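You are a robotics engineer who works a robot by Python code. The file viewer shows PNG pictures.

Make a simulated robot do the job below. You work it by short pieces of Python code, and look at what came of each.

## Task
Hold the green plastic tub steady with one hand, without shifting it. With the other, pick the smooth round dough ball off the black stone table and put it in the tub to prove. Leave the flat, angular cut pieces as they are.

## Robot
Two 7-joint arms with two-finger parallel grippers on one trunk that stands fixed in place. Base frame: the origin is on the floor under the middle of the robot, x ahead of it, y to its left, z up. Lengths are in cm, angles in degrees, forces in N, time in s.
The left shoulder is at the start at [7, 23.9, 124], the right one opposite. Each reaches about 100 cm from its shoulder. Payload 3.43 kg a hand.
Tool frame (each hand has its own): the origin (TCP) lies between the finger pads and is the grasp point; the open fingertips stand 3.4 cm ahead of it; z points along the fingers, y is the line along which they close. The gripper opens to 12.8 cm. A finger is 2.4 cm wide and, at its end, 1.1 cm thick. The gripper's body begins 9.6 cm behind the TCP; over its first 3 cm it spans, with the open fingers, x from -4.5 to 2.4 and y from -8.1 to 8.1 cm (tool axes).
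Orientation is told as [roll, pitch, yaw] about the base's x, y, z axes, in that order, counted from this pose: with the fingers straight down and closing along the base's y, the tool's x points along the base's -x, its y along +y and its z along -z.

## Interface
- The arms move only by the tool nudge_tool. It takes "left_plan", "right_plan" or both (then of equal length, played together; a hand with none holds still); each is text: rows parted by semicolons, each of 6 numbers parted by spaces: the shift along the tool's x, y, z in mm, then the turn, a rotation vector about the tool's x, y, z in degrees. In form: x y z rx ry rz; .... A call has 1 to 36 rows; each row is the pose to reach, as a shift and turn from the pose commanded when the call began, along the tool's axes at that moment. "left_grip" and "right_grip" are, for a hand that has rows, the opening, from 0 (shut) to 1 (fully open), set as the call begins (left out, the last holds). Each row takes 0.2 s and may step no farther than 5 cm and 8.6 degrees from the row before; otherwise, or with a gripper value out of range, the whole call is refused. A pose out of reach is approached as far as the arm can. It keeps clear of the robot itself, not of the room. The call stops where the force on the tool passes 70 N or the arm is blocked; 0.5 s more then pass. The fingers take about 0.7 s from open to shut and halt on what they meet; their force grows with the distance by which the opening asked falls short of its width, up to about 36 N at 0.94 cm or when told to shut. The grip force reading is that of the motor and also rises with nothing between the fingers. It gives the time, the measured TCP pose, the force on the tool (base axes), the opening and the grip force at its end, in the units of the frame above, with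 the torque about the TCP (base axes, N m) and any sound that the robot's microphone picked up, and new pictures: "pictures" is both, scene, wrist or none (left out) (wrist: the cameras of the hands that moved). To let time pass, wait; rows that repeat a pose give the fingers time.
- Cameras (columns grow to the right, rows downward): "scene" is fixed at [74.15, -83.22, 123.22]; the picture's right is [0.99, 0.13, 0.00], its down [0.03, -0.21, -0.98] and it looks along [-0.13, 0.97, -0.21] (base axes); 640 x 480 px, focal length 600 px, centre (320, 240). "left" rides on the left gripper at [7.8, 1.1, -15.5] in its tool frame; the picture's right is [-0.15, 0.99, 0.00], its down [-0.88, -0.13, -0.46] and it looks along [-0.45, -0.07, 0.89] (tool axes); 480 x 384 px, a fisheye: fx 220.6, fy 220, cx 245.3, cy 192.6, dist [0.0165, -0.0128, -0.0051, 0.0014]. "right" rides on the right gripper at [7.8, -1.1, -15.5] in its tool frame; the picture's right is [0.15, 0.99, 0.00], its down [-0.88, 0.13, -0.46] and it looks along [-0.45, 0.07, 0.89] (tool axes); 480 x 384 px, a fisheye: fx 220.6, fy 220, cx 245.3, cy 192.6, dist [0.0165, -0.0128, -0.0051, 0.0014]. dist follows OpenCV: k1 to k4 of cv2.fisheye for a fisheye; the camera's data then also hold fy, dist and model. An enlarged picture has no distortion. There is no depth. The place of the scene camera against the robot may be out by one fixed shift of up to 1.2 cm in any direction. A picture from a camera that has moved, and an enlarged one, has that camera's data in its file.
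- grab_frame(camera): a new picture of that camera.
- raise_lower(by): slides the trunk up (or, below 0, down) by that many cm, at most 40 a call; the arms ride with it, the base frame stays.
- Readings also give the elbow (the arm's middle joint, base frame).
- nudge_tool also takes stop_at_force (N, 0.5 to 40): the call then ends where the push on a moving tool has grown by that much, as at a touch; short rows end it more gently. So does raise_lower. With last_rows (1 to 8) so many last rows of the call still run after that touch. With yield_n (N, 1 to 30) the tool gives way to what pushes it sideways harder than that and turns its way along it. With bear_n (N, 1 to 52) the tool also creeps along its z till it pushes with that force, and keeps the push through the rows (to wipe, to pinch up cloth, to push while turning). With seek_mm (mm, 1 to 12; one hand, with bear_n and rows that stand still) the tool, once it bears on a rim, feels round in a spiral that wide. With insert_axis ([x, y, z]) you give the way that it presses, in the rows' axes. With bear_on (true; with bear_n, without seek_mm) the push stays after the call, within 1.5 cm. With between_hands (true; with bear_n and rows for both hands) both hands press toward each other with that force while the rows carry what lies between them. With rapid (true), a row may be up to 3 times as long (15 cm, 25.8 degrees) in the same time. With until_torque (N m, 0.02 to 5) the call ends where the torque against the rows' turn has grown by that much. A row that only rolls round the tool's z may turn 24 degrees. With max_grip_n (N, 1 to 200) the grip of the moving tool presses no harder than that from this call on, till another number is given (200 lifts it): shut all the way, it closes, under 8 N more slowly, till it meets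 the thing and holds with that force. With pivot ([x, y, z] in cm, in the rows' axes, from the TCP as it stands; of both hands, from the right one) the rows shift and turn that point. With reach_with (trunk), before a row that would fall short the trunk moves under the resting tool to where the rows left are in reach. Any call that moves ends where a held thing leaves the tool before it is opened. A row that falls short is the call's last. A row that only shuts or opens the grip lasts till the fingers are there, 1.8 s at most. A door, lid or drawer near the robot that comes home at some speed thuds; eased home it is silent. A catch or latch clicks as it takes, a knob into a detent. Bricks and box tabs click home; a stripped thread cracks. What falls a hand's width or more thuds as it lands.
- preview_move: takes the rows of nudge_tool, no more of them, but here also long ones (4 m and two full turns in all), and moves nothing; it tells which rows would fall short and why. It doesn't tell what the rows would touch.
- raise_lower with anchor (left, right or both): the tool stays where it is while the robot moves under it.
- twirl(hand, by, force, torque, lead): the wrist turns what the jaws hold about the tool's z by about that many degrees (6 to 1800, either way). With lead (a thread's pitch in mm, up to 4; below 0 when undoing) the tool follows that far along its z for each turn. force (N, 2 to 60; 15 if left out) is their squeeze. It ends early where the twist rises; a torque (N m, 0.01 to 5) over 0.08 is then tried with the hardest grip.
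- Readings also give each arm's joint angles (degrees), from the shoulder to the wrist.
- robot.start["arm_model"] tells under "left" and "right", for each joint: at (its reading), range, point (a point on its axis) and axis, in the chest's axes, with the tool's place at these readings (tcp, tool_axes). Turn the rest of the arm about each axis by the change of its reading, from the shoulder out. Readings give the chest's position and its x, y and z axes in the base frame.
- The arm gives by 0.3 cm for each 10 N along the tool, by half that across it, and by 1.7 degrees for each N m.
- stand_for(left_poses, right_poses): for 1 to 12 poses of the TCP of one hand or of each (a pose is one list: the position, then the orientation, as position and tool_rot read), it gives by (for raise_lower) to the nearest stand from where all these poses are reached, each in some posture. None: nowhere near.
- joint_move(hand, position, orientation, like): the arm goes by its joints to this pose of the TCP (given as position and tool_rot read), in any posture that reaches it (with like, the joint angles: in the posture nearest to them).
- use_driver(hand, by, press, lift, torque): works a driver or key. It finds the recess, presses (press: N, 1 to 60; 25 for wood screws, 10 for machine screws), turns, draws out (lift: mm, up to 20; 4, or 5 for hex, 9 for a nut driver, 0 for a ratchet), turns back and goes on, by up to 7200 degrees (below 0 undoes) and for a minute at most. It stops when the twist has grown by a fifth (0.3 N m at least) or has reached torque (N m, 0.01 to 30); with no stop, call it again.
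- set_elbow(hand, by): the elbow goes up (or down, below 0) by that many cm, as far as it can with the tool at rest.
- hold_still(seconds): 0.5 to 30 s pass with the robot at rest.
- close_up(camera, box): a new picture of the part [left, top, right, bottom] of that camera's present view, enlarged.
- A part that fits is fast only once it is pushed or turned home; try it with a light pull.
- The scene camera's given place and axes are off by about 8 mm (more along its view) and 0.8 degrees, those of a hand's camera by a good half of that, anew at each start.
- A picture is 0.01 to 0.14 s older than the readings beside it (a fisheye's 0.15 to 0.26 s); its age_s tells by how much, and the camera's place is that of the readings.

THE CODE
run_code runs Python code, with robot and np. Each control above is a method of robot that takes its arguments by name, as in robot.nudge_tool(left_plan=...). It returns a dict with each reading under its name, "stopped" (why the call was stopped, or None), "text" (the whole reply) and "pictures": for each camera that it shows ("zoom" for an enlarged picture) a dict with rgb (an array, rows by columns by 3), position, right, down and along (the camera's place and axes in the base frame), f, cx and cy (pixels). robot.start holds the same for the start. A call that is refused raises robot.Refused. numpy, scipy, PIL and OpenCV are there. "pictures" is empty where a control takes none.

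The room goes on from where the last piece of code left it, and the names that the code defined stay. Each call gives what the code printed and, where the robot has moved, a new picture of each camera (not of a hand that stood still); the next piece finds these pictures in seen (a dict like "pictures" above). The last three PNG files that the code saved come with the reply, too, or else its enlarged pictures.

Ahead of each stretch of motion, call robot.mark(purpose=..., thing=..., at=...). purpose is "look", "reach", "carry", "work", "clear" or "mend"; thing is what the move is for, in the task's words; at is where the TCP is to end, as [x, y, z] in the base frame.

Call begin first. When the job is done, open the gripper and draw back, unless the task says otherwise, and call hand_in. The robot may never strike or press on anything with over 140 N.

Request:
begin()

```text
The code runs in /workdir/runs/start0.
clock: 0.0
left_position: [50.99, 11.4, 125.1]
left_tool_rot: [0.1, 0.0, 0.1]
left_ft_force: [0.1, 0.5, -0.1]
left_torque: [0.04, 0.01, -0.03]
left_width: 12.8
left_gripper_force: 0.1
left_joint angles: [105.2, 28.8, -69.7, 106.4, 111.8, -111.7, 84.4]
left_elbow: [44.49, 41.92, 135.31]
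right_position: [51.04, -32.04, 128.07]
right_tool_rot: [0.2, 0.0, 0.0]
right_ft_force: [-0.7, 0.1, -0.5]
right_torque: [0.01, 0.0, 0.0]
right_width: 12.8
right_gripper_force: 0.0
right_joint angles: [114.1, 52.7, -78.0, 104.9, -66.0, 115.2, -120.7]
right_elbow: [32.61, -55.93, 136.22]
trunk travel left (down, up): [-72.0, 22.0]
chest position: [0.51, -0.17, 123.95]
chest axes: [[1.0, 0.0, -0.004], [0.0, 1.0, 0.0008], [0.004, -0.0008, 1.0]]
at 0 s; pictures: scene, right, left
```

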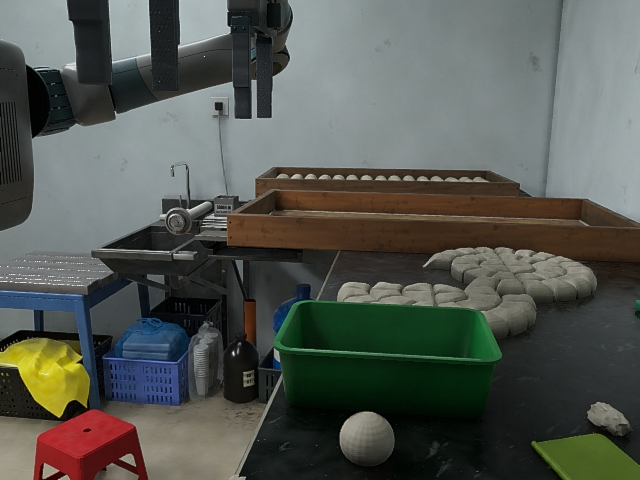

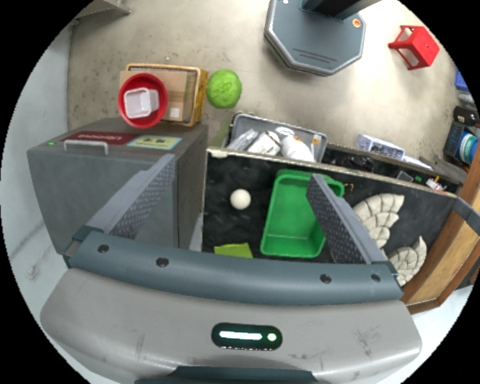

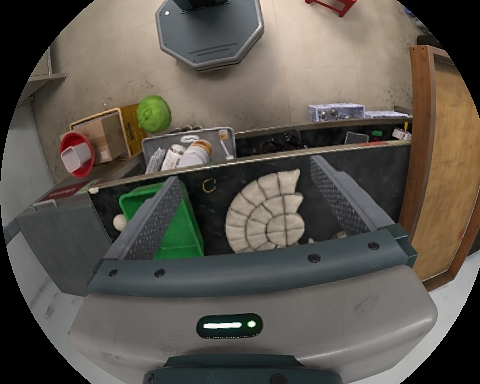

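```python
import cv2
from PIL import Image
print(robot.start.keys())
for k,v in robot.start['pictures'].items():
    print(k,{a:b for a,b in v.items() if a!='rgb'})
print(robot.start['arm_model'])
P0=robot.start['pictures']
z1=robot.close_up(camera='scene',box=[240,260,540,480])
z2=robot.close_up(camera='right',box=[200,140,360,268])
z3=robot.close_up(camera='left',box=[85,150,235,270])
for z in (z1,z2,z3):
    print({a:b for a,b in z['pictures']['zoom'].items() if a!='rgb'}, z['pictures']['zoom']['rgb'].shape)
```

```text
dict_keys(['stopped', 'text', 'clock', 'left_position', 'left_tool_rot', 'left_ft_force', 'left_torque', 'left_width', 'left_gripper_force', 'left_joint angles', 'left_elbow', 'right_position', 'right_tool_rot', 'right_ft_force', 'right_torque', 'right_width', 'right_gripper_force', 'right_joint angles', 'right_elbow', 'trunk travel left (down, up)', 'chest position', 'chest axes', 'pictures', 'arm_model'])
scene {'position': array([ 74.15, -83.22, 123.22]), 'right': array([0.9909, 0.1345, 0.    ]), 'down': array([ 0.0284, -0.2091, -0.9775]), 'along': array([-0.1315,  0.9686, -0.2111]), 'f': 600.3, 'cx': 320.0, 'cy': 240.0, 'age_s': 0.119}
right {'position': array([ 43.45, -33.17, 143.39]), 'right': array([-1.461e-01,  9.893e-01,  5.000e-04]), 'down': array([0.8811, 0.1299, 0.4547]), 'along': array([ 0.4497,  0.0669, -0.8907]), 'f': 220.6, 'cx': 245.3, 'cy': 192.6, 'fy': 220.0, 'dist': array([ 0.0165, -0.0128, -0.0051,  0.0014]), 'model': 'fisheye', 'age_s': 0.191}
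left {'position': array([ 43.02,  12.55, 140.57]), 'right': array([ 1.462e-01,  9.892e-01, -1.000e-04]), 'down': array([ 0.8808, -0.1301,  0.4551]), 'along': array([ 0.4503, -0.0666, -0.8904]), 'f': 220.6, 'cx': 245.3, 'cy': 192.6, 'fy': 220.0, 'dist': array([ 0.0165, -0.0128, -0.0051,  0.0014]), 'model': 'fisheye', 'age_s': 0.161}
{'left': {'at': [105.19, 28.79, -69.69, 106.43, 111.84, -111.68, 84.35], 'range': [[-66.0, 170.0], [-23.0, 147.0], [-147.0, 147.0], [2.0, 144.0], [-164.0, 164.0], [-115.0, 115.0], [-172.0, 172.0]], 'point': [[6.51, 16.43, 0.05], [6.51, 24.04, 0.04], [17.36, 30.23, 3.03], [43.82, 42.0, 11.5], [47.75, 32.79, 16.64], [49.82, 11.64, 25.13], [49.85, 11.63, 19.63]], 'axis': [[0.0, -1.0, 0.0008], [-0.2659, 0.0008, 0.964], [-0.8449, -0.4818, -0.2327], [0.4105, -0.3049, -0.8594], [-0.0902, 0.9243, -0.371], [-0.995, -0.0998, -0.0069], [-0.0071, 0.001, 1.0]], 'slides': [False, False, False, False, False, False, False], 'tcp': [49.98, 11.61, 1.53], 'tool_axes': [[-1.0, -0.0014, -0.0071], [-0.0014, 1.0, -0.001], [0.0071, -0.001, -1.0]]}, 'right': {'at': [114.14, 52.71, -77.97, 104.94, -65.96, 115.2, -120.71], 'range': [[-66.0, 170.0], [-23.0, 147.0], [-147.0, 147.0], [2.0, 144.0], [-164.0, 164.0], [-115.0, 115.0], [-172.0, 172.0]], 'point': [[6.51, -16.23, 0.08], [6.51, -23.85, 0.08], [13.6, -34.07, 3.3], [32.18, -55.99, 12.48], [39.39, -49.62, 18.32], [49.91, -31.81, 28.13], [49.95, -31.81, 22.63]], 'axis': [[0.0, -1.0, 0.0008], [0.4126, -0.0007, -0.9109], [0.5518, -0.7954, 0.2506], [-0.5546, -0.1256, 0.8226], [0.4596, 0.7779, 0.4286], [-0.8595, 0.5111, -0.0061], [0.0068, -0.0004, -1.0]], 'slides': [False, False, False, False, False, False, False], 'tcp': [50.07, -31.82, 4.53], 'tool_axes': [[-1.0, 0.0006, -0.0068], [0.0006, 1.0, -0.0004], [0.0068, -0.0004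, -1.0]]}}
{'position': array([ 74.15, -83.22, 123.22]), 'right': array([0.9909, 0.1345, 0.    ]), 'down': array([ 0.0284, -0.2091, -0.9775]), 'along': array([-0.1315,  0.9686, -0.2111]), 'f': 1280.5, 'cx': 170.7, 'cy': -32.0, 'age_s': 0.119} (480, 640, 3)
{'position': array([ 43.45, -33.17, 143.39]), 'right': array([-1.461e-01,  9.893e-01,  5.000e-04]), 'down': array([0.8811, 0.1299, 0.4547]), 'along': array([ 0.4497,  0.0669, -0.8907]), 'f': 590.8, 'cx': 127.5, 'cy': 202.9, 'age_s': 0.191} (480, 480, 3)
{'position': array([ 43.02,  12.55, 140.57]), 'right': array([ 1.462e-01,  9.892e-01, -1.000e-04]), 'down': array([ 0.8808, -0.1301,  0.4551]), 'along': array([ 0.4503, -0.0666, -0.8904]), 'f': 541.0, 'cx': 505.0, 'cy': 182.1, 'age_s': 0.161} (480, 480, 3)
at 0 s; pictures: 002_zoom.png, 003_zoom.png, 004_zoom.png
```

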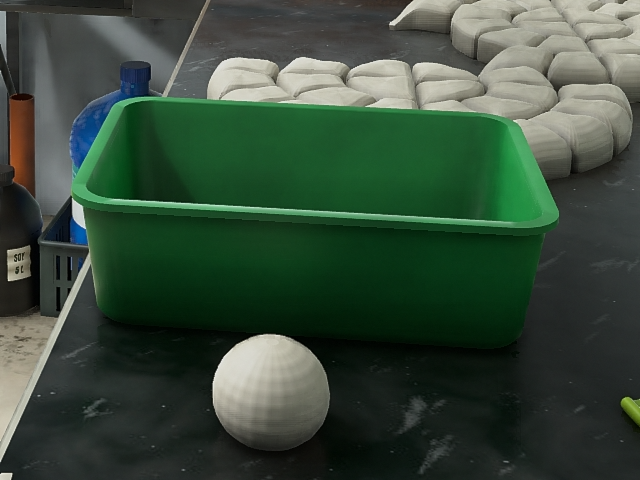

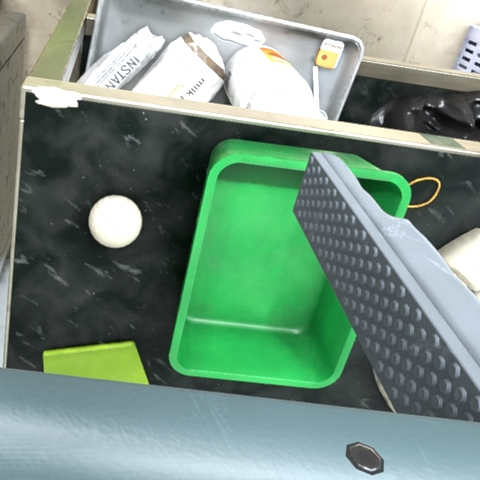

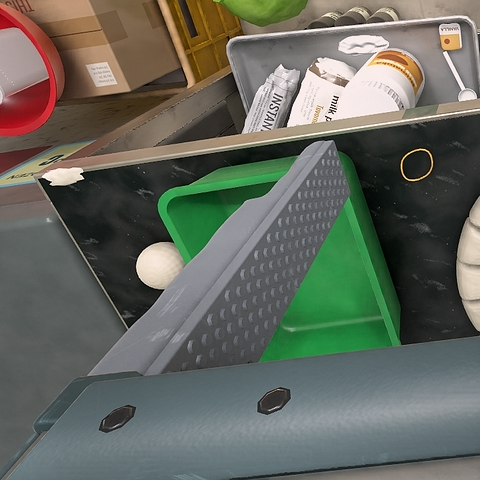

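```python
S=z1['pictures']['zoom'];R=z2['pictures']['zoom'];L=z3['pictures']['zoom']
def ray(c,u,v):
    if c.get('model')=='fisheye':
        K=np.array([[c['f'],0,c['cx']],[0,c['fy'],c['cy']],[0,0,1.]])
        x,y=cv2.fisheye.undistortPoints(np.array([[[u,v]]],float),K,np.array(c['dist'],float))[0,0]
    else:
        x=(u-c['cx'])/c['f'];y=(v-c['cy'])/c['f']
    d=x*np.array(c['right'])+y*np.array(c['down'])+np.array(c['along'])
    return np.array(c['position'],float),d/np.linalg.norm(d)
def tri(*rs):
    A=np.zeros((3,3));b=np.zeros(3)
    for o,d in rs:
        M=np.eye(3)-np.outer(d,d);A+=M;b+=M@o
    p=np.linalg.solve(A,b)
    return p,[round(float(np.linalg.norm(np.cross(p-o,d))),2) for o,d in rs]
def onz(r,z):
    o,d=r;return o+d*(z-o[2])/d[2]
def proj(c,p):
    q=np.array(p,float)-c['position'];q=np.array([q@c['right'],q@c['down'],q@c['along']])
    if c.get('model')=='fisheye':
        K=np.array([[c['f'],0,c['cx']],[0,c['fy'],c['cy']],[0,0,1.]])
        return cv2.fisheye.distortPoints(np.array([[q[:2]/q[2]]]),K,np.array(c['dist'],float))[0,0]
    return np.array([c['cx']+c['f']*q[0]/q[2],c['cy']+c['f']*q[1]/q[2]])
np.set_printoptions(precision=2,suppress=True)
b,e=tri(ray(S,271,392),ray(R,115.5,221),ray(L,161,265));print(b,e, 'dia',117/1280.5*((b-S['position'])@S['along']), 53/590.8*((b-R['position'])@R['along']))
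print(tri(ray(S,271,392),ray(R,115.5,221)),tri(ray(R,115.5,221),ray(L,161,265)))
print('band',tri(ray(R,421,192),ray(L,417,165)))
print('white blob',tri(ray(R,57,97),ray(L,65,177)))
print('corner',tri(ray(R,22,88),ray(L,36,177)))
zs=[robot.close_up(camera='scene',box=[265,280,395,420]),robot.close_up(camera='scene',box=[400,280,530,430]),robot.close_up(camera='right',box=[250,160,360,265])]
for z in zs:
    print({a:b for a,b in z['pictures']['zoom'].items() if a in('f','cx','cy')}, z['pictures']['zoom']['rgb'].shape)
```

```text
[ 71.79 -30.    91.92] [0.24, 0.24, 0.43] dia 5.342235614808099 5.2749267645995355
(array([ 71.55, -30.19,  92.05]), [0.01, 0.01]) (array([ 72.15, -30.14,  91.49]), [0.27, 0.27])
band (array([65.17,  0.03, 89.81]), [0.2, 0.2])
white blob (array([ 61.13, -37.31,  89.19]), [0.42, 0.42])
corner (array([ 60.82, -40.69,  88.87]), [0.4, 0.4])
{'f': 2058.0, 'cx': 285.7, 'cy': -137.1} (480, 640, 3)
{'f': 1920.8, 'cx': -144.0, 'cy': -128.0} (480, 640, 3)
{'f': 838.2, 'cx': -18.0, 'cy': 151.0} (480, 480, 3)
at 0 s; pictures: 005_zoom.png, 006_zoom.png, 007_zoom.png
```

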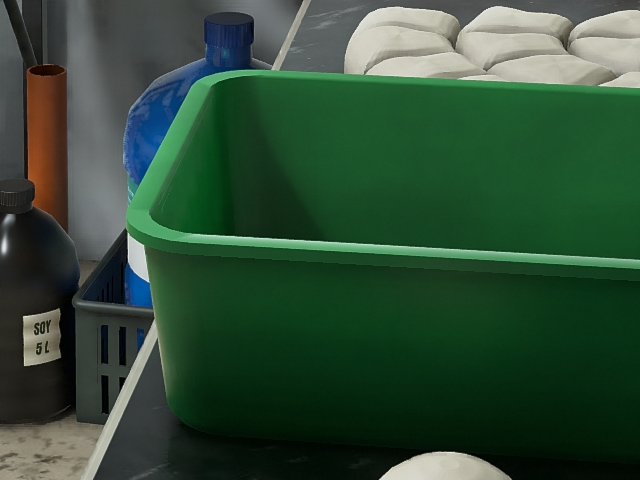

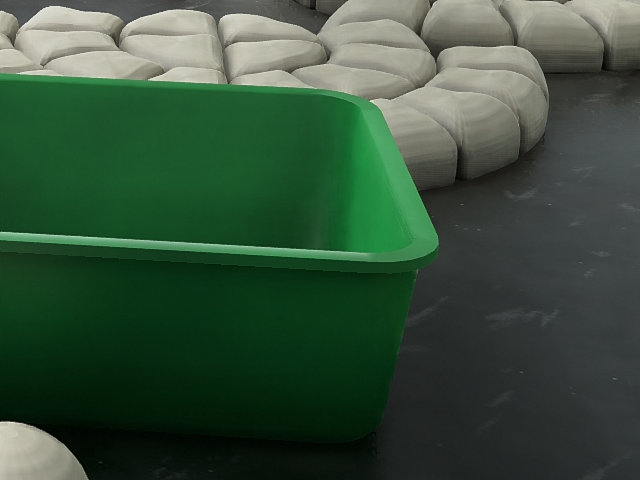

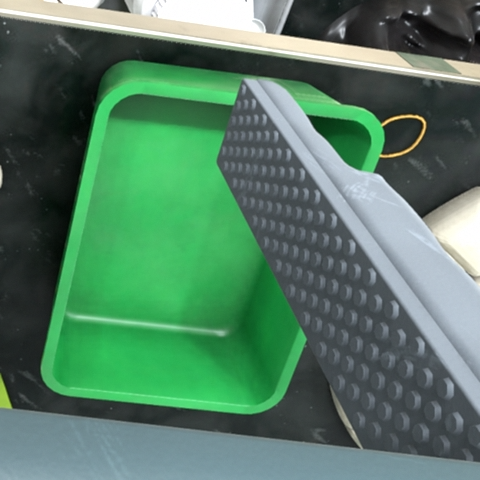

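```python
S1,S2,R1=[z['pictures']['zoom'] for z in zs]
from scipy.optimize import least_squares
# outer top edge of the rim
obs=[(S1,[(128,208),(160,151),(200,85),(240,69),(400,76),(600,85),(200,244),(400,255),(600,267)]),
 (S2,[(100,78),(300,88),(380,110),(410,175),(438,242),(380,261),(200,251)]),
 (R1,[(97,108),(80,185),(60,280),(41,368),(70,397),(160,406),(245,414),(284,393),(300,352),(383,135),(350,106),(200,87),(130,80)]),
 (L,[(158,207),(175,245),(185,195),(270,172),(360,185),(380,245),(399,305)])]
def sd(p,c):
    cx,cy,th,a,b_,r=c
    q=p[:2]-[cx,cy];q=np.array([np.cos(th)*q[0]+np.sin(th)*q[1],-np.sin(th)*q[0]+np.cos(th)*q[1]])
    d=np.abs(q)-[a-r,b_-r]
    return np.linalg.norm(np.maximum(d,0))+min(max(d),0)-r
def res(x,obs=obs):
    return [sd(onz(ray(c,*uv),x[6]),x[:6]) for c,l in obs for uv in l]
f=least_squares(res,[72,-14,0,11,8,2,98]);print(f.x,np.degrees(f.x[2]));print(f.fun)
for c,l in obs:
    print([tuple(np.round(onz(ray(c,*uv),f.x[6])[:2],1).tolist()) for uv in l])
print('inner')
for c,l in [(R1,[(108,115),(92,185),(55,368),(160,396),(277,380),(200,102),(371,137)]),(S1,[(150,210),(180,150),(200,235),(400,246)]),(L,[(170,208),(270,183),(372,245),(389,305)])]:
    print([tuple(np.round(onz(ray(c,*uv),f.x[6])[:2],1).tolist()) for uv in l])
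print('bottom',onz(ray(S1,200,433),89.3),onz(ray(S2,340,442),89.3),onz(ray(R1,130,61),89.3),onz(ray(R1,280,79),89.3),onz(ray(R1,70,317),89.6),onz(ray(R1,225,333),89.6))
for uv in [(225,222),(235,198),(262,175),(299,170),(232,248)]:
    print('dough',onz(ray(P0['left'],*uv),91))
for uv in [(22,88),(8,360)]: print('table edge',onz(ray(R,*uv),89.3))
```

```text
[ 72.98 -13.64  -0.01  12.34   9.23   2.62  97.47] -0.8215116133856328
[ 0.32  0.4   0.4   0.37 -0.18 -0.14 -0.21 -0.28 -0.27 -0.27 -0.36 -0.23
  0.03  0.18 -0.32 -0.37  0.62  0.48  0.25  0.1   0.25  0.05 -0.19 -0.74
 -0.86 -0.81  0.29  0.04  0.35 -0.17 -0.06 -1.32 -0.1   0.69  0.94  1.13]
[(60.2, -19.8), (60.2, -14.3), (60.3, -6.7), (61.6, -4.5), (68.1, -4.5), (76.0, -4.6), (63.1, -22.5), (69.5, -22.5), (75.8, -22.6)]
[(73.9, -4.7), (82.2, -4.9), (85.2, -7.3), (85.3, -14.5), (85.4, -20.7), (83.3, -22.6), (77.4, -22.6)]
[(62.8, -23.3), (68.1, -23.3), (75.4, -23.2), (83.1, -23.1), (85.5, -20.5), (85.4, -13.8), (85.2, -7.5), (82.9, -5.3), (79.0, -5.4), (62.0, -5.7), (60.4, -8.4), (60.5, -17.6), (60.7, -21.8)]
[(62.7, -22.5), (66.9, -22.7), (61.9, -19.5), (60.8, -11.1), (63.2, -3.6), (69.7, -3.4), (77.1, -3.3)]
inner
[(63.1, -22.6), (68.0, -22.5), (83.0, -22.1), (84.4, -14.1), (81.7, -6.2), (61.5, -17.3), (62.2, -6.4)]
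[(61.0, -19.9), (60.9, -14.1), (63.0, -21.8), (69.5, -21.8)]
[(63.0, -21.5), (61.8, -11.5), (69.6, -4.2), (76.9, -4.3)]
bottom [ 62.54 -19.51  89.3 ] [ 82.72 -19.57  89.3 ] [ 62.41 -20.06  89.3 ] [62.19 -9.46 89.3 ] [ 84.36 -19.97  89.6 ] [84.12 -7.23 89.6 ]
dough [76.23  2.03 91.  ]
dough [69.24  6.01 91.  ]
dough [63.91 13.57 91.  ]
dough [63.84 22.77 91.  ]
dough [85.84  2.23 91.  ]
table edge [ 60.27 -40.63  89.3 ]
table edge [ 93.58 -40.1   89.3 ]
at 0 s; pictures: none, as the robot has not moved
```

```python
from scipy.spatial.transform import Rotation as Ro, Slerp
R0=np.diag([-1.,1,-1])
def rot(rpy): return Ro.from_euler('xyz',rpy,degrees=True).as_matrix()@R0
def rpy(M): return Ro.from_matrix(M@R0).as_euler('xyz',degrees=True)
def pose(st,h): return np.array(st[h+'_position'],float),rot(st[h+'_tool_rot'])
def rows(cur,poses):
    p0,M0=cur;out=[]
    for p,M in poses:
        d=M0.T@(np.array(p)-p0)*10;r=Ro.from_matrix(M0.T@M).as_rotvec(degrees=True)
        out.append(' '.join('%.2f'%v for v in [*d,*r]))
    return '; '.join(out)
st=robot.start
ims=[]
FZ={}
for h,boxes in (('left',[[155,165,205,215],[295,145,345,195]]),('right',[[145,145,195,195],[295,165,345,215]])):
    p,M=pose(st,h)
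    row=[]
    for s,bx in zip((-1,1),boxes):
        c=robot.close_up(camera=h,box=bx)['pictures']['zoom'];im=c['rgb'].copy();FZ[h,s]=c
        for x in(-1.2,1.2):
            for y in (6.4,7.5):
                uv=proj(c,p+M@[x,s*y,3.4]);cv2.circle(im,tuple(int(round(a)) for a in uv),3,(255,0,0),-1);print(h,s,x,y,uv,c['f'])
        row.append(im)
    ims.append(np.hstack(row))
Image.fromarray(np.vstack(ims)).save('fing.png')
ML=Ro.from_euler('x',-6,degrees=True).as_matrix()@rot([0,-40,0])
print(rpy(ML))
gl=np.array([66.5,-4.8,98.0])
print(robot.preview_move(left_plan=rows(pose(st,'left'),[(gl-8*ML[:,2],ML),(gl,ML),(gl,ML),(gl,ML),(gl,ML)]),
  right_plan=rows(pose(st,'right'),[([71.8,-30.1,104],R0),([71.8,-30.1,93.4],R0),([71.8,-30.1,105],R0),([75,-14,105],R0),([75,-14,93.8],R0)]))['text'])
```

```text
left -1 -1.2 6.4 [283.58 302.17] 1790.6
left -1 -1.2 7.5 [194.89 314.  ] 1790.6
left -1 1.2 6.4 [225.29 118.48] 1790.6
left -1 1.2 7.5 [132.12 131.62] 1790.6
left 1 -1.2 6.4 [163.8  335.85] 1790.6
left 1 -1.2 7.5 [260.97 322.89] 1790.6
left 1 1.2 6.4 [162.76 135.85] 1790.6
left 1 1.2 7.5 [265.34 121.39] 1790.6
right -1 -1.2 6.4 [317.61 311.46] 1790.6
right -1 -1.2 7.5 [219.28 298.21] 1790.6
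right -1 1.2 6.4 [318.1  107.17] 1790.6
right -1 1.2 7.5 [214.22  92.42] 1790.6
right 1 -1.2 6.4 [122.11 281.39] 1790.6
right 1 -1.2 7.5 [212.37 293.56] 1790.6
right 1 1.2 6.4 [181.64  93.39] 1790.6
right 1 1.2 7.5 [276.54 106.86] 1790.6
[ -7.81 -39.74   5.01]
every row is in reach
at 0 s; pictures: scene, fing.png
```

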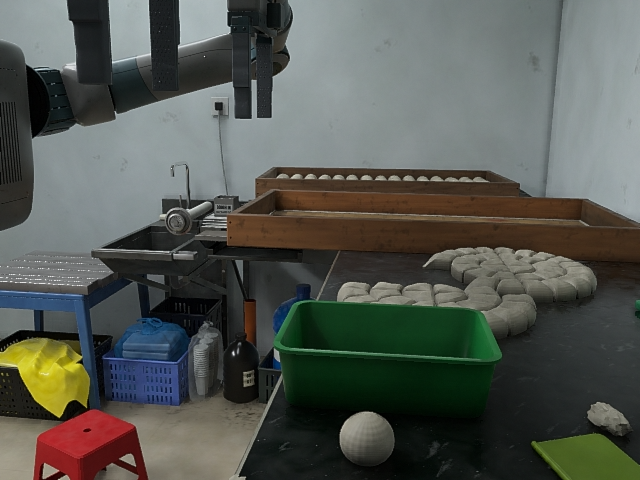

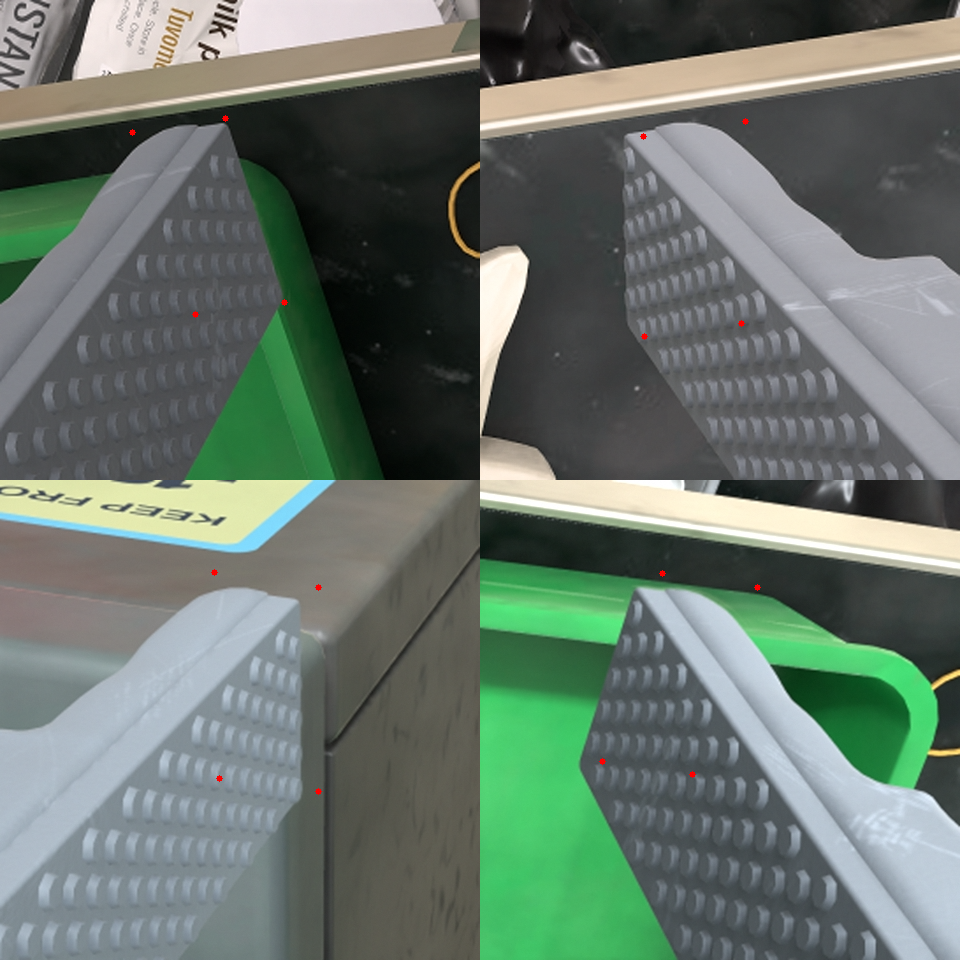

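```python
def ease(t): return t*t*(3-2*t)
def line(cur,p1,M1,n):
    p0,M0=cur;sl=Slerp([0,1],Ro.from_matrix([M0,M1]))
    return [(p0+(np.array(p1)-p0)*ease(i/n),sl(ease(i/n)).as_matrix()) for i in range(1,n+1)]
def MLf(yaw,draft,pitch=-45): return Ro.from_euler('z',yaw,degrees=True).as_matrix()@Ro.from_euler('x',-draft,degrees=True).as_matrix()@rot([0,pitch,0])
ML=MLf(0,6);gl=np.array([66,-4.8,97.8]);al=gl-8.5*ML[:,2]
MR=rot([0,0,-60]);ar=np.array([71.7,-30.0,103.0])
lp=rows(pose(st,'left'),line(pose(st,'left'),al,ML,14));rp=rows(pose(st,'right'),line(pose(st,'right'),ar,MR,14))
pv=robot.preview_move(left_plan=lp+'; '+rows(pose(st,'left'),[(gl,ML)]*4),right_plan=rp+'; '+rows(pose(st,'right'),[([71.7,-30,93.3],MR),([71.7,-30,104],MR),([75,-14,104],MR),([75,-14,93.6],MR)]))
print(pv['text'])
if 'every row is in reach' in pv['text']:
    robot.mark(purpose='reach',thing='green plastic tub (left hand) and dough ball (right hand)',at=al.tolist())
    st=robot.nudge_tool(left_plan=lp,right_plan=rp,left_grip=0.35,right_grip=0.66)
    print(st['text'])
```

```text
every row is in reach
clock: 4.2
left_position: [59.82, -3.96, 103.63]
left_tool_rot: [-8.6, -44.8, 5.9]
left_ft_force: [-0.1, 0.3, -0.9]
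left_torque: [0.04, -0.01, -0.02]
left_width: 4.46
left_gripper_force: 0.0
left_joint angles: [93.4, 13.2, -99.2, 120.9, 43.9, -91.7, 112.9]
left_elbow: [49.68, 31.05, 125.76]
right_position: [71.61, -30.04, 102.89]
right_tool_rot: [-0.3, -0.3, -60.1]
right_ft_force: [0.1, 0.1, -0.6]
right_torque: [-0.03, 0.0, -0.01]
right_width: 8.45
right_gripper_force: 0.0
right_joint angles: [99.2, 37.8, -101.8, 76.5, -81.9, 85.9, -82.2]
right_elbow: [42.57, -47.55, 129.1]
left joints allow a turn about the tool's z of: [220.0, -100.0]
right joints allow a turn about the tool's z of: [260.0, -90.0]
trunk travel left (down, up): [-72.0, 22.0]
chest position: [0.52, -0.17, 123.82]
chest axes: [[1.0, 0.0, -0.0046], [0.0, 1.0, 0.001], [0.0046, -0.001, 1.0]]
at 4 s; pictures: scene, right, left
```

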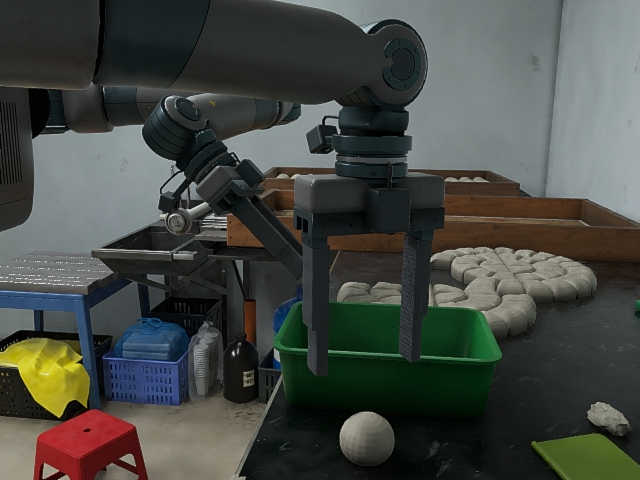

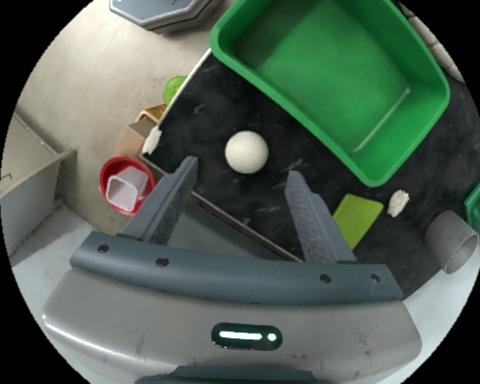

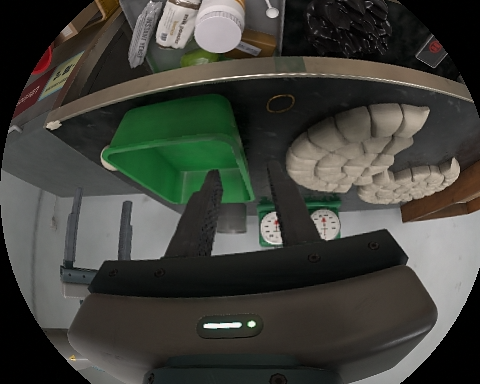

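```python
P1=dict(seen)
L2=robot.close_up(camera='left',box=[180,90,300,210])['pictures']['zoom']
L3=robot.close_up(camera='left',box=[95,85,265,215])['pictures']['zoom']
R2=robot.close_up(camera='right',box=[180,100,310,220])['pictures']['zoom']
S3=robot.close_up(camera='scene',box=[240,260,540,480])['pictures']['zoom']
def up(c,k=2): return cv2.resize(c['rgb'],None,fx=k,fy=k,interpolation=cv2.INTER_CUBIC)
def gam(im,g=0.65): return (255*(im/255.)**g).astype(np.uint8)
Image.fromarray(gam(up(L2))).save('a.png');Image.fromarray(np.hstack([gam(L3['rgb']),R2['rgb']])).save('b.png')
Image.fromarray(up(P1['right'],4)[:800,800:1860]).save('c.png')
for c in(L2,L3,R2): print(c['f'],c['cx'],c['cy'],c['position'])
```

```text
798.0 262.2 414.0 [ 43.1   -2.21 109.11]
482.4 433.0 366.2 [ 43.1   -2.21 109.11]
744.7 241.1 363.3 [ 66.76 -23.73 118.3 ]
at 4 s; pictures: a.png, b.png, c.png
```

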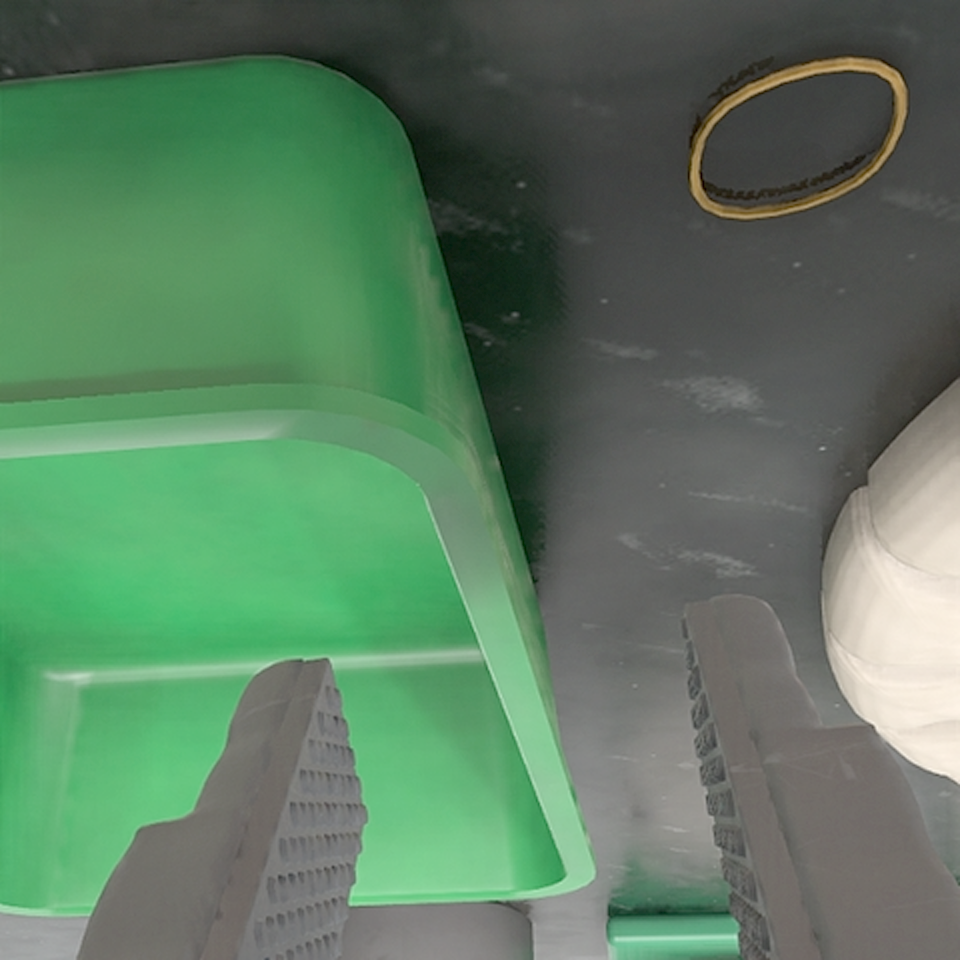

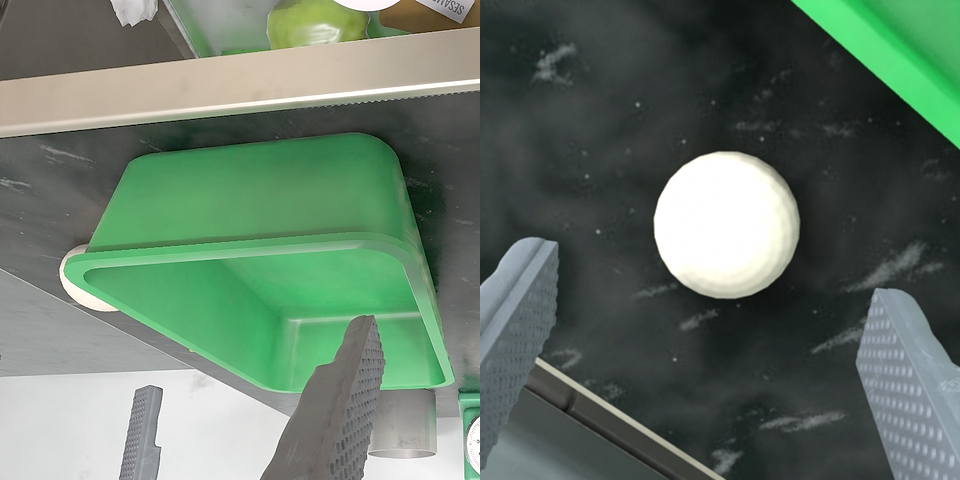

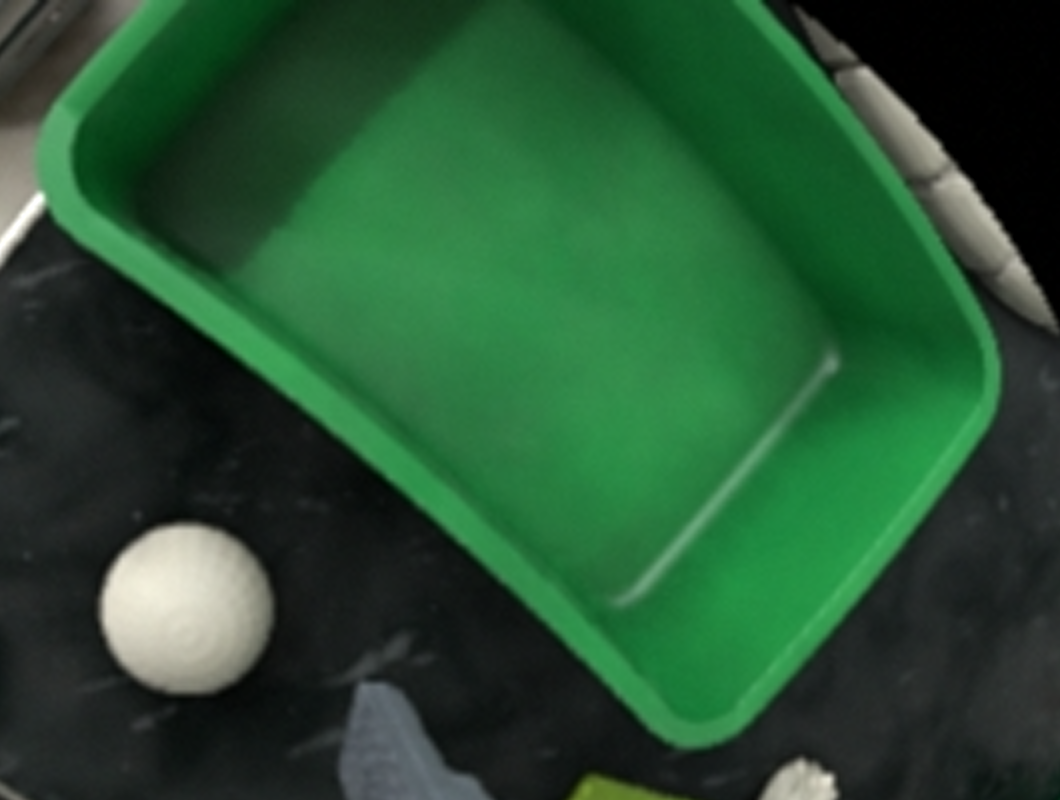

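```python
st1=st
def corr(c,e):
    B=np.array([c['right'],c['down'],c['along']]).T
    B2=B@Ro.from_rotvec(e[3:],degrees=True).as_matrix()
    d={k:v for k,v in c.items() if k!='rgb'};d['position']=c['position']+B@e[:3];d['right'],d['down'],d['along']=B2.T
    return d
h2=lambda l:[((u+.5)/2-.5,(v+.5)/2-.5) for u,v in l]
h4=lambda l:[((u+800+.5)/4-.5,(v+.5)/4-.5) for u,v in l]
outer=[(0,c,l) for c,l in obs[:2]]+[(2,R1,obs[2][1]),(1,L,[(158,207),(175,245),(270,172),(360,185),(380,245),(399,305)]),
  (1,L2,h2([(100,420),(280,407),(478,497),(535,680),(592,868),(420,905)])),
  (2,P1['right'],h4([(110,297-40),(330,432),(630,708),(690,750),(870,588),(1000,380),(900,170),(800,35),(90,55)]))]
inner=[(2,R1,[(108,115),(92,185),(55,368),(160,396),(277,380),(200,102),(371,137)]),(0,S1,[(150,210),(180,150),(200,235),(400,246)]),(1,L,[(170,208),(270,183),(372,245),(389,305)]),
  (1,L2,h2([(100,451),(280,437),(424,490),(487,660),(565,868),(420,897)])),(1,L3,[(83,276),(200,260),(170,331)]),
  (2,P1['right'],h4([(75,160),(350,405),(660,700),(690,720),(980,380),(880,170),(780,38)]))]
fing=[(1,FZ['left',-1],robot.start,'left',(1.15,-6.4,3.4),(226,124)),(1,FZ['left',-1],robot.start,'left',(-1.15,-6.4,3.4),(281,300)),
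(1,FZ['left',1],robot.start,'left',(1.15,6.4,3.4),(145,135)),(1,FZ['left',1],robot.start,'left',(-1.15,6.4,3.4),(147,322)),
(2,FZ['right',-1],robot.start,'right',(1.15,-6.4,3.4),(299,120)),(2,FZ['right',-1],robot.start,'right',(-1.15,-6.4,3.4),(300,318)),
(2,FZ['right',1],robot.start,'right',(1.15,6.4,3.4),(157,108)),(2,FZ['right',1],robot.start,'right',(-1.15,6.4,3.4),(100,286)),
(1,L2,st1,'left',(1.15,-2.23,3.4),h2([(328,658)])[0]),(1,L2,st1,'left',(1.15,2.23,3.4),h2([(685,605)])[0]),
(2,R2,st1,'right',(1.15,-4.225,3.4),(77,242)),(2,R2,st1,'right',(1.15,4.225,3.4),(395,289))]
ballo=[(0,S,(271,392),117),(2,R,(115.5,221),53),(1,L,(161,265),None),(2,R2,(247,225),146)]
def res2(x):
    E=x[:18].reshape(3,6);T=x[18:24];zr=x[24];w=x[25];B=x[26:29];D=x[29];band=x[30:33]
    r=list((E/np.array([[.6]*3+[.6]*3,[.3]*3+[.3]*3,[.3]*3+[.3]*3])).ravel())
    for off,O in((0,outer),(w,inner)):
        for k,c,l in O:
            cc=corr(c,E[k])
            r+=[(sd(onz(ray(cc,*uv),zr),T)+off)/(0.08 if c is L2 else 0.15) for uv in l]
    for k,c,s,h,q,uv in fing:
        p,M=pose(s,h);r+=list((proj(corr(c,E[k]),p+M@q)-uv)/c['f']*20/0.07)
    for k,c,uv,d in ballo:
        cc=corr(c,E[k]);dep=(B-cc['position'])@cc['along'];r+=list((proj(cc,B)-uv)/c['f']*dep/0.1)
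        if d: r.append((d/c['f']*dep*np.sqrt(1-(D/2/dep)**2)-D)/0.08)
    for k,c,uv in[(2,R,(421,192)),(1,L,(417,165)),(1,L2,(399,69))]:
        cc=corr(c,E[k]);dep=(band-cc['position'])@cc['along'];r+=list((proj(cc,band)-uv)/c['f']*dep/0.15)
    return np.array(r)
x0=np.r_[np.zeros(18),f.x,0.8,b,5.3,65,0,89.5]
g=least_squares(res2,x0,loss='soft_l1');x=g.x
E=x[:18].reshape(3,6);print(E);print('tub',x[18:26],np.degrees(x[20]));print('ball',x[26:30],'band',x[30:]);print(np.round(g.fun,1))
cc=corr(L2,E[1])
for uv in h2([(478,497),(535,680),(592,868),(424,490),(487,660),(565,868)]): print(onz(ray(cc,*uv),x[24]))
print('bottom edge',[onz(ray(cc,*uv),89.6) for uv in h2([(418,170),(480,420),(540,610),(100,72)])])
```

```text
[[-0.03  0.14  0.27  0.11  0.16 -0.54]
 [ 0.31  0.06 -0.24  0.18 -0.53  0.33]
 [ 0.12 -0.22 -0.09 -0.46  0.28  0.04]]
tub [ 73.06 -13.82   0.01  12.48   9.01   2.82  97.69   0.79] 0.5703795868025179
ball [ 71.81 -29.84  92.05   5.29] band [64.79  0.04 90.6 ]
[-0.   0.2  0.5  0.2  0.3 -0.9  1.   0.2 -0.8  0.6 -1.8  1.1  0.4 -0.7
 -0.3 -1.5  0.9  0.1  0.1 -0.3 -1.2  1.6  0.   0.5  0.1 -0.2 -0.1 -0.5
 -0.9 -0.4 -0.   0.4 -0.4 -0.7  0.7  0.1 -0.4 -0.4  0.5  0.4  0.3 -0.1
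 -0.6 -0.5  0.2  0.1  1.2  0.3  0.3  1.   8.2  8.4  8.1 -0.6  0.1 -0.8
 -0.9 -1.5  0.5 -0.2  0.6 -0.1  0.6 -0.1 -0.2  0.   0.8 -0.5  0.6  0.4
 -1.8 -0.7 -0.9 -0.9  0.1  0.4  0.4  0.5  0.2 -1.5 -0.7  8.7  6.7  0.
  0.8  0.4 -0.3 -0.3 -0.1 -0.  -0.3 -0.3 -0.4  0.6 -0.1 -0.3 -2.4  0.1
  0.9 -0.3  0.7  0.   0.3 -0.1  0.8  0.2  1.3  0.  -0.2 -0.  -0.8  0.1
 -0.8  0.2 -0.8  1.6 -3.  -0.8 -2.6  1.2  1.9 -0.9  0.7 -0.2 -0.4  0.4
 -0.9  0.3 -0.2  4.5  0.1 -1.3  0.  -0.2 -0.3 -0.5  0.2 -0.1  0.1  0.5]
[63.18 -4.97 97.69]
[69.96 -4.91 97.69]
[82.42 -4.83 97.69]
[62.89 -5.71 97.69]
[68.95 -5.66 97.69]
[82.33 -5.52 97.69]
bottom edge [array([65.85, -6.51, 89.6 ]), array([73.95, -6.59, 89.6 ]), array([83.88, -6.32, 89.6 ]), array([ 62.98, -11.24,  89.6 ])]
at 4 s; pictures: none, as the robot has not moved
```

```python
outer[3]=(1,L,[(158,207),(175,245),(270,172)]);inner[2]=(1,L,[(170,208),(270,183)])
g=least_squares(res2,x,loss='soft_l1');x=g.x
E=x[:18].reshape(3,6);print(E);print('tub',x[18:26],np.degrees(x[20]));print('ball',x[26:30],'band',x[30:]);print(np.abs(g.fun).max())
cc=corr(L2,E[1])
for uv in h2([(478,497),(535,680),(592,868),(424,490),(487,660),(565,868)]): print(onz(ray(cc,*uv),x[24]))
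print('bottom edge',[onz(ray(cc,*uv),89.9) for uv in h2([(418,170),(480,420),(540,610),(100,72)])])
print([onz(ray(corr(L,E[1]),*uv),89.9) for uv in [(360,185),(380,245),(399,305)]])
def rimpts(off):
    cx,cy,th,a,b_,r=x[18:24];o=[]
    for k,(sx,sy) in enumerate([(1,1),(-1,1),(-1,-1),(1,-1)]):
        for t in np.linspace(k*np.pi/2,(k+1)*np.pi/2,6):
            o.append([sx*(a-r)+(r-off)*np.cos(t),sy*(b_-r)+(r-off)*np.sin(t)])
    o=np.array(o)@np.array([[np.cos(th),np.sin(th)],[-np.sin(th),np.cos(th)]])+[cx,cy]
    return np.c_[o,np.full(len(o),x[24])]
def over(c,k):
    im=gam(c['rgb'],.8).copy();cc=corr(c,E[k])
    for off in(0,x[25]):
        cv2.polylines(im,[np.int32([proj(cc,p)*16 for p in rimpts(off)])],True,(255,0,0),1,cv2.LINE_AA,4)
    return im
Image.fromarray(np.vstack([np.hstack([over(L,1),over(L2,1)]),np.hstack([over(R1,2),over(S,0)[:,70:550]])])).save('a.png')
```

```text
[[-0.    0.13  0.33  0.08  0.17 -0.57]
 [ 0.21  0.07 -0.26  0.24 -0.28  0.21]
 [ 0.14 -0.23 -0.08 -0.48  0.25  0.04]]
tub [ 73.1  -13.82   0.01  12.47   8.99   2.81  97.66   0.78] 0.6744997333468331
ball [ 71.85 -29.84  92.02   5.29] band [64.87  0.1  90.45]
2.9321888627462718
[63.2  -4.99 97.66]
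[69.98 -4.89 97.66]
[82.41 -4.75 97.66]
[62.92 -5.73 97.66]
[68.98 -5.65 97.66]
[82.34 -5.44 97.66]
bottom edge [array([65.47, -6.44, 89.9 ]), array([73.43, -6.48, 89.9 ]), array([83.18, -6.16, 89.9 ]), array([ 62.67, -11.11,  89.9 ])]
[array([66.48, -6.52, 89.9 ]), array([74.16, -6.35, 89.9 ]), array([82.79, -6.28, 89.9 ])]
at 4 s; pictures: a.png
```

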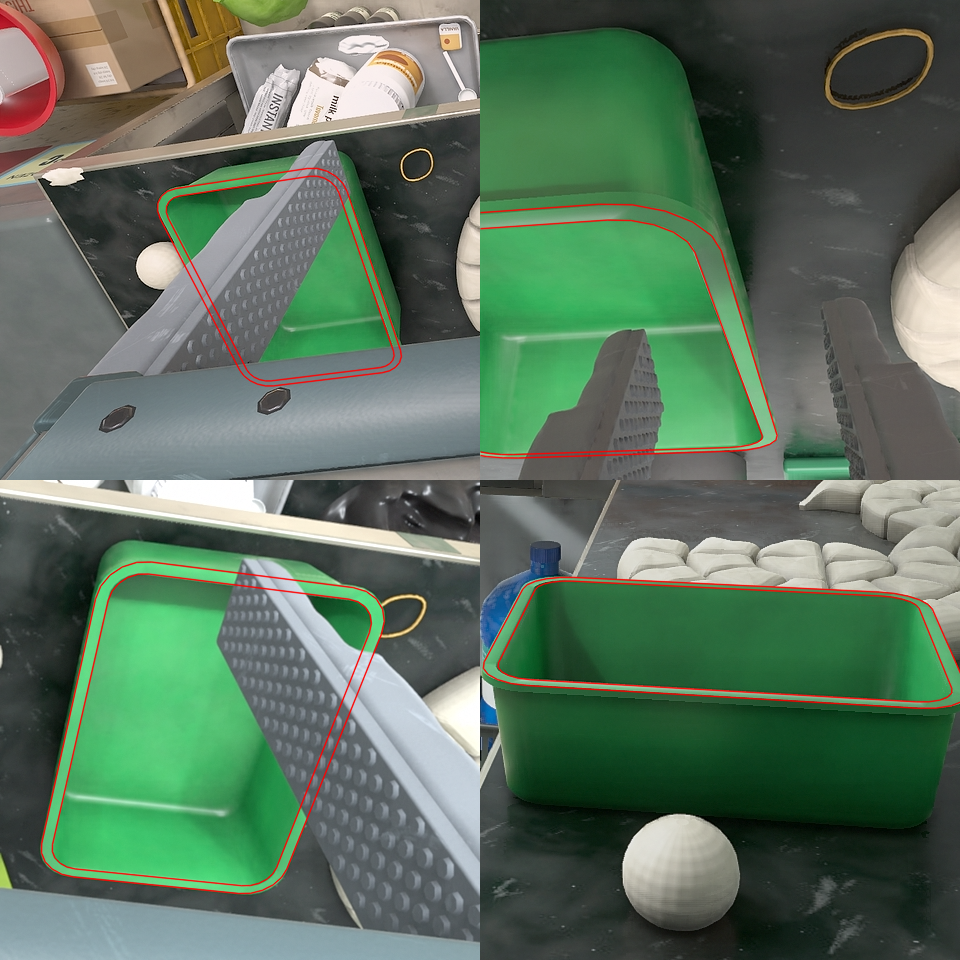

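```python
print('table',tri(ray(corr(R2,E[2]),68,62),ray(corr(S,E[0]),94,408)),tri(ray(corr(R2,E[2]),420,260),ray(corr(S,E[0]),414,410)))
ML=MLf(0.7,7);gl=np.array([66,-5.32,97.5])
robot.mark(purpose='reach',thing='green plastic tub',at=gl.tolist())
st=robot.nudge_tool(left_plan=rows(pose(st,'left'),line(pose(st,'left'),gl,ML,7)),pictures='both')
print(st['text'])
L4=robot.close_up(camera='left',box=[185,130,315,255])['pictures']['zoom']
im=over(L4,1);p,M=pose(st,'left')
for q in[(0,0,0),(1.15,0,-1.15),(1.15,-2.23,-1.15),(1.15,2.23,-1.15),(1.15,-2.23,3.4),(1.15,2.23,3.4)]:
    cv2.circle(im,tuple(int(round(a)) for a in proj(corr(L4,E[1]),p+M@q)),2,(0,0,255),-1)
Image.fromarray(cv2.resize(im,None,fx=2,fy=2)).save('a.png')
```

```text
table (array([ 63.65, -29.51,  90.24]), [0.04, 0.04]) (array([ 78.56, -27.07,  90.06]), [0.05, 0.05])
clock: 6.1
left_position: [66.06, -5.41, 97.6]
left_tool_rot: [-9.8, -44.5, 7.6]
left_ft_force: [-0.9, 0.1, -0.1]
left_torque: [0.0, 0.02, -0.02]
left_width: 4.46
left_gripper_force: 0.0
left_joint angles: [87.8, 11.7, -102.5, 107.6, 37.9, -82.3, 108.6]
left_elbow: [49.57, 29.71, 121.39]
right_position: [71.49, -29.88, 102.97]
right_tool_rot: [-0.3, -0.2, -60.1]
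right_ft_force: [-0.6, 0.7, 0.0]
right_torque: [-0.02, -0.02, -0.03]
right_width: 8.45
right_gripper_force: 0.1
right_joint angles: [99.1, 37.9, -101.8, 76.7, -82.0, 85.8, -82.1]
right_elbow: [42.67, -47.79, 129.13]
left joints allow a turn about the tool's z of: [320.0, -130.0]
trunk travel left (down, up): [-72.0, 22.0]
chest position: [0.55, -0.18, 123.87]
chest axes: [[1.0, 0.0, -0.0048], [0.0, 1.0, 0.0011], [0.0048, -0.0011, 1.0]]
at 6 s; pictures: scene, left, a.png
```

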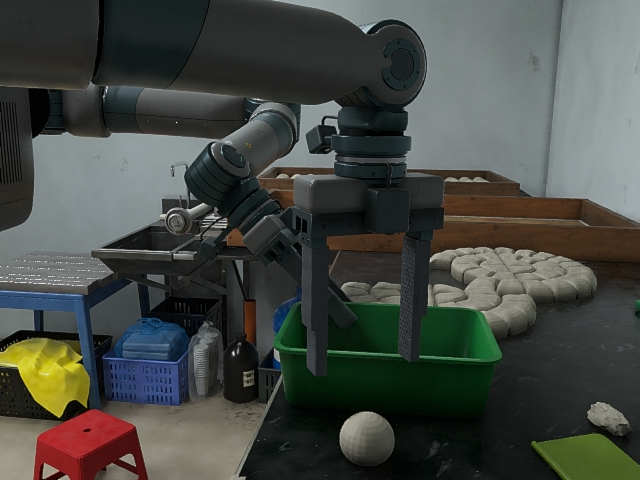

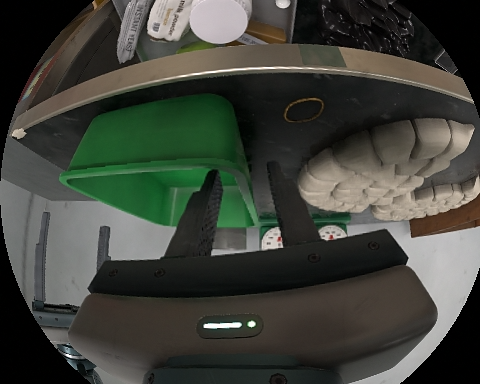

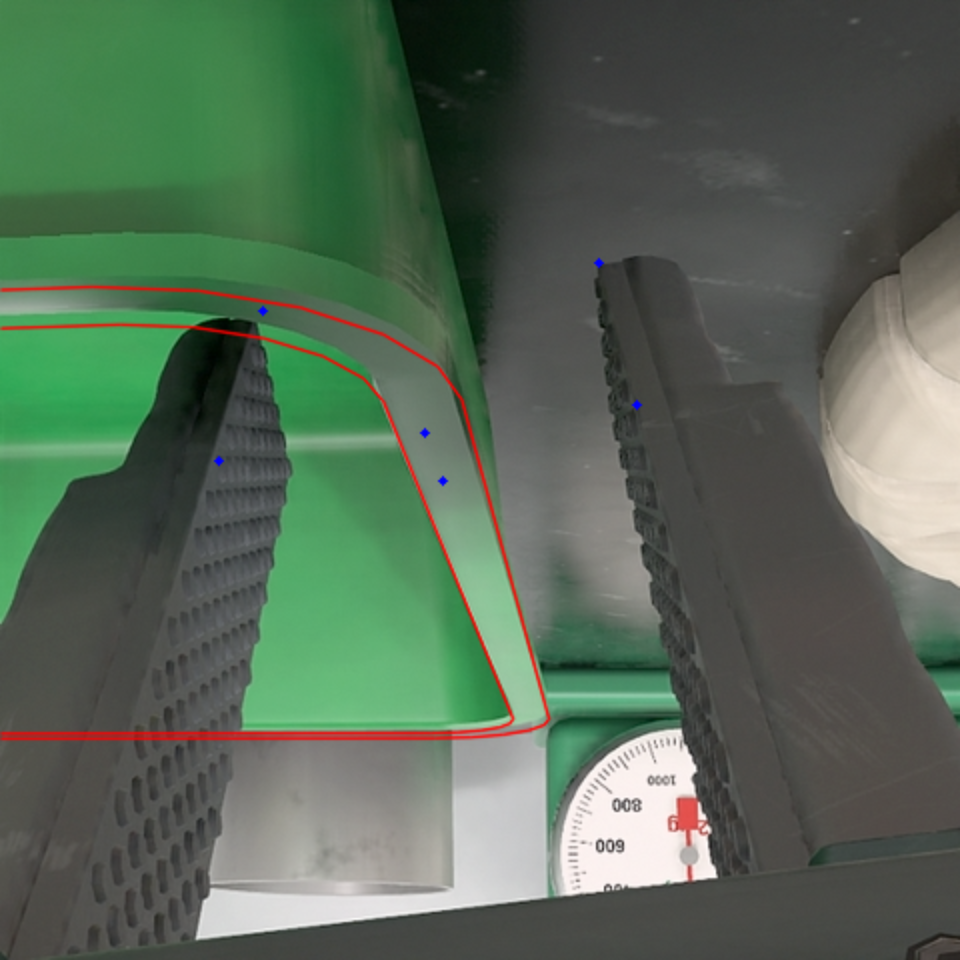

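```python
robot.mark(purpose='work',thing='green plastic tub (hold it steady)',at=gl.tolist())
st=robot.nudge_tool(left_plan='0 0 0 0 0 0',left_grip=0,max_grip_n=14,pictures='both')
print(st['text'])
S5=robot.close_up(camera='scene',box=[240,260,540,480])['pictures']['zoom']
Image.fromarray(over(S5,0)).save('a.png')
S6=robot.close_up(camera='scene',box=[260,370,460,480])['pictures']['zoom']
R6=robot.close_up(camera='right',box=[170,80,340,230])['pictures']['zoom']
Image.fromarray(gam(up(S6))).save('b.png');Image.fromarray(gam(up(R6))).save('c.png')
```

```text
clock: 8.9
left_position: [66.05, -5.42, 97.6]
left_tool_rot: [-9.7, -44.4, 7.6]
left_ft_force: [-0.1, 0.3, 0.3]
left_mean force: [-0.04, 0.02, 0.32]
left_torque: [0.12, 0.01, 0.03]
left_width: 0.25
left_gripper_force: 14.3
left_joint angles: [87.7, 11.7, -102.3, 107.6, 37.8, -82.4, 108.4]
left_elbow: [49.61, 29.43, 121.54]
right_position: [71.5, -29.87, 102.97]
right_tool_rot: [-0.3, -0.2, -60.1]
right_ft_force: [-0.1, -0.4, 0.1]
right_mean force: [0.07, -0.14, -0.11]
right_torque: [-0.05, 0.02, 0.02]
right_width: 8.45
right_gripper_force: 0.1
right_joint angles: [99.1, 37.9, -101.8, 76.7, -82.0, 85.8, -82.1]
right_elbow: [42.67, -47.79, 129.13]
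left joints allow a turn about the tool's z of: [320.0, -130.0]
trunk travel left (down, up): [-72.0, 22.0]
chest position: [0.54, -0.17, 123.87]
chest axes: [[1.0, 0.0001, -0.0048], [0.0, 1.0, 0.0011], [0.0048, -0.0011, 1.0]]
at 9 s; pictures: scene, left, a.png, b.png, c.png
```

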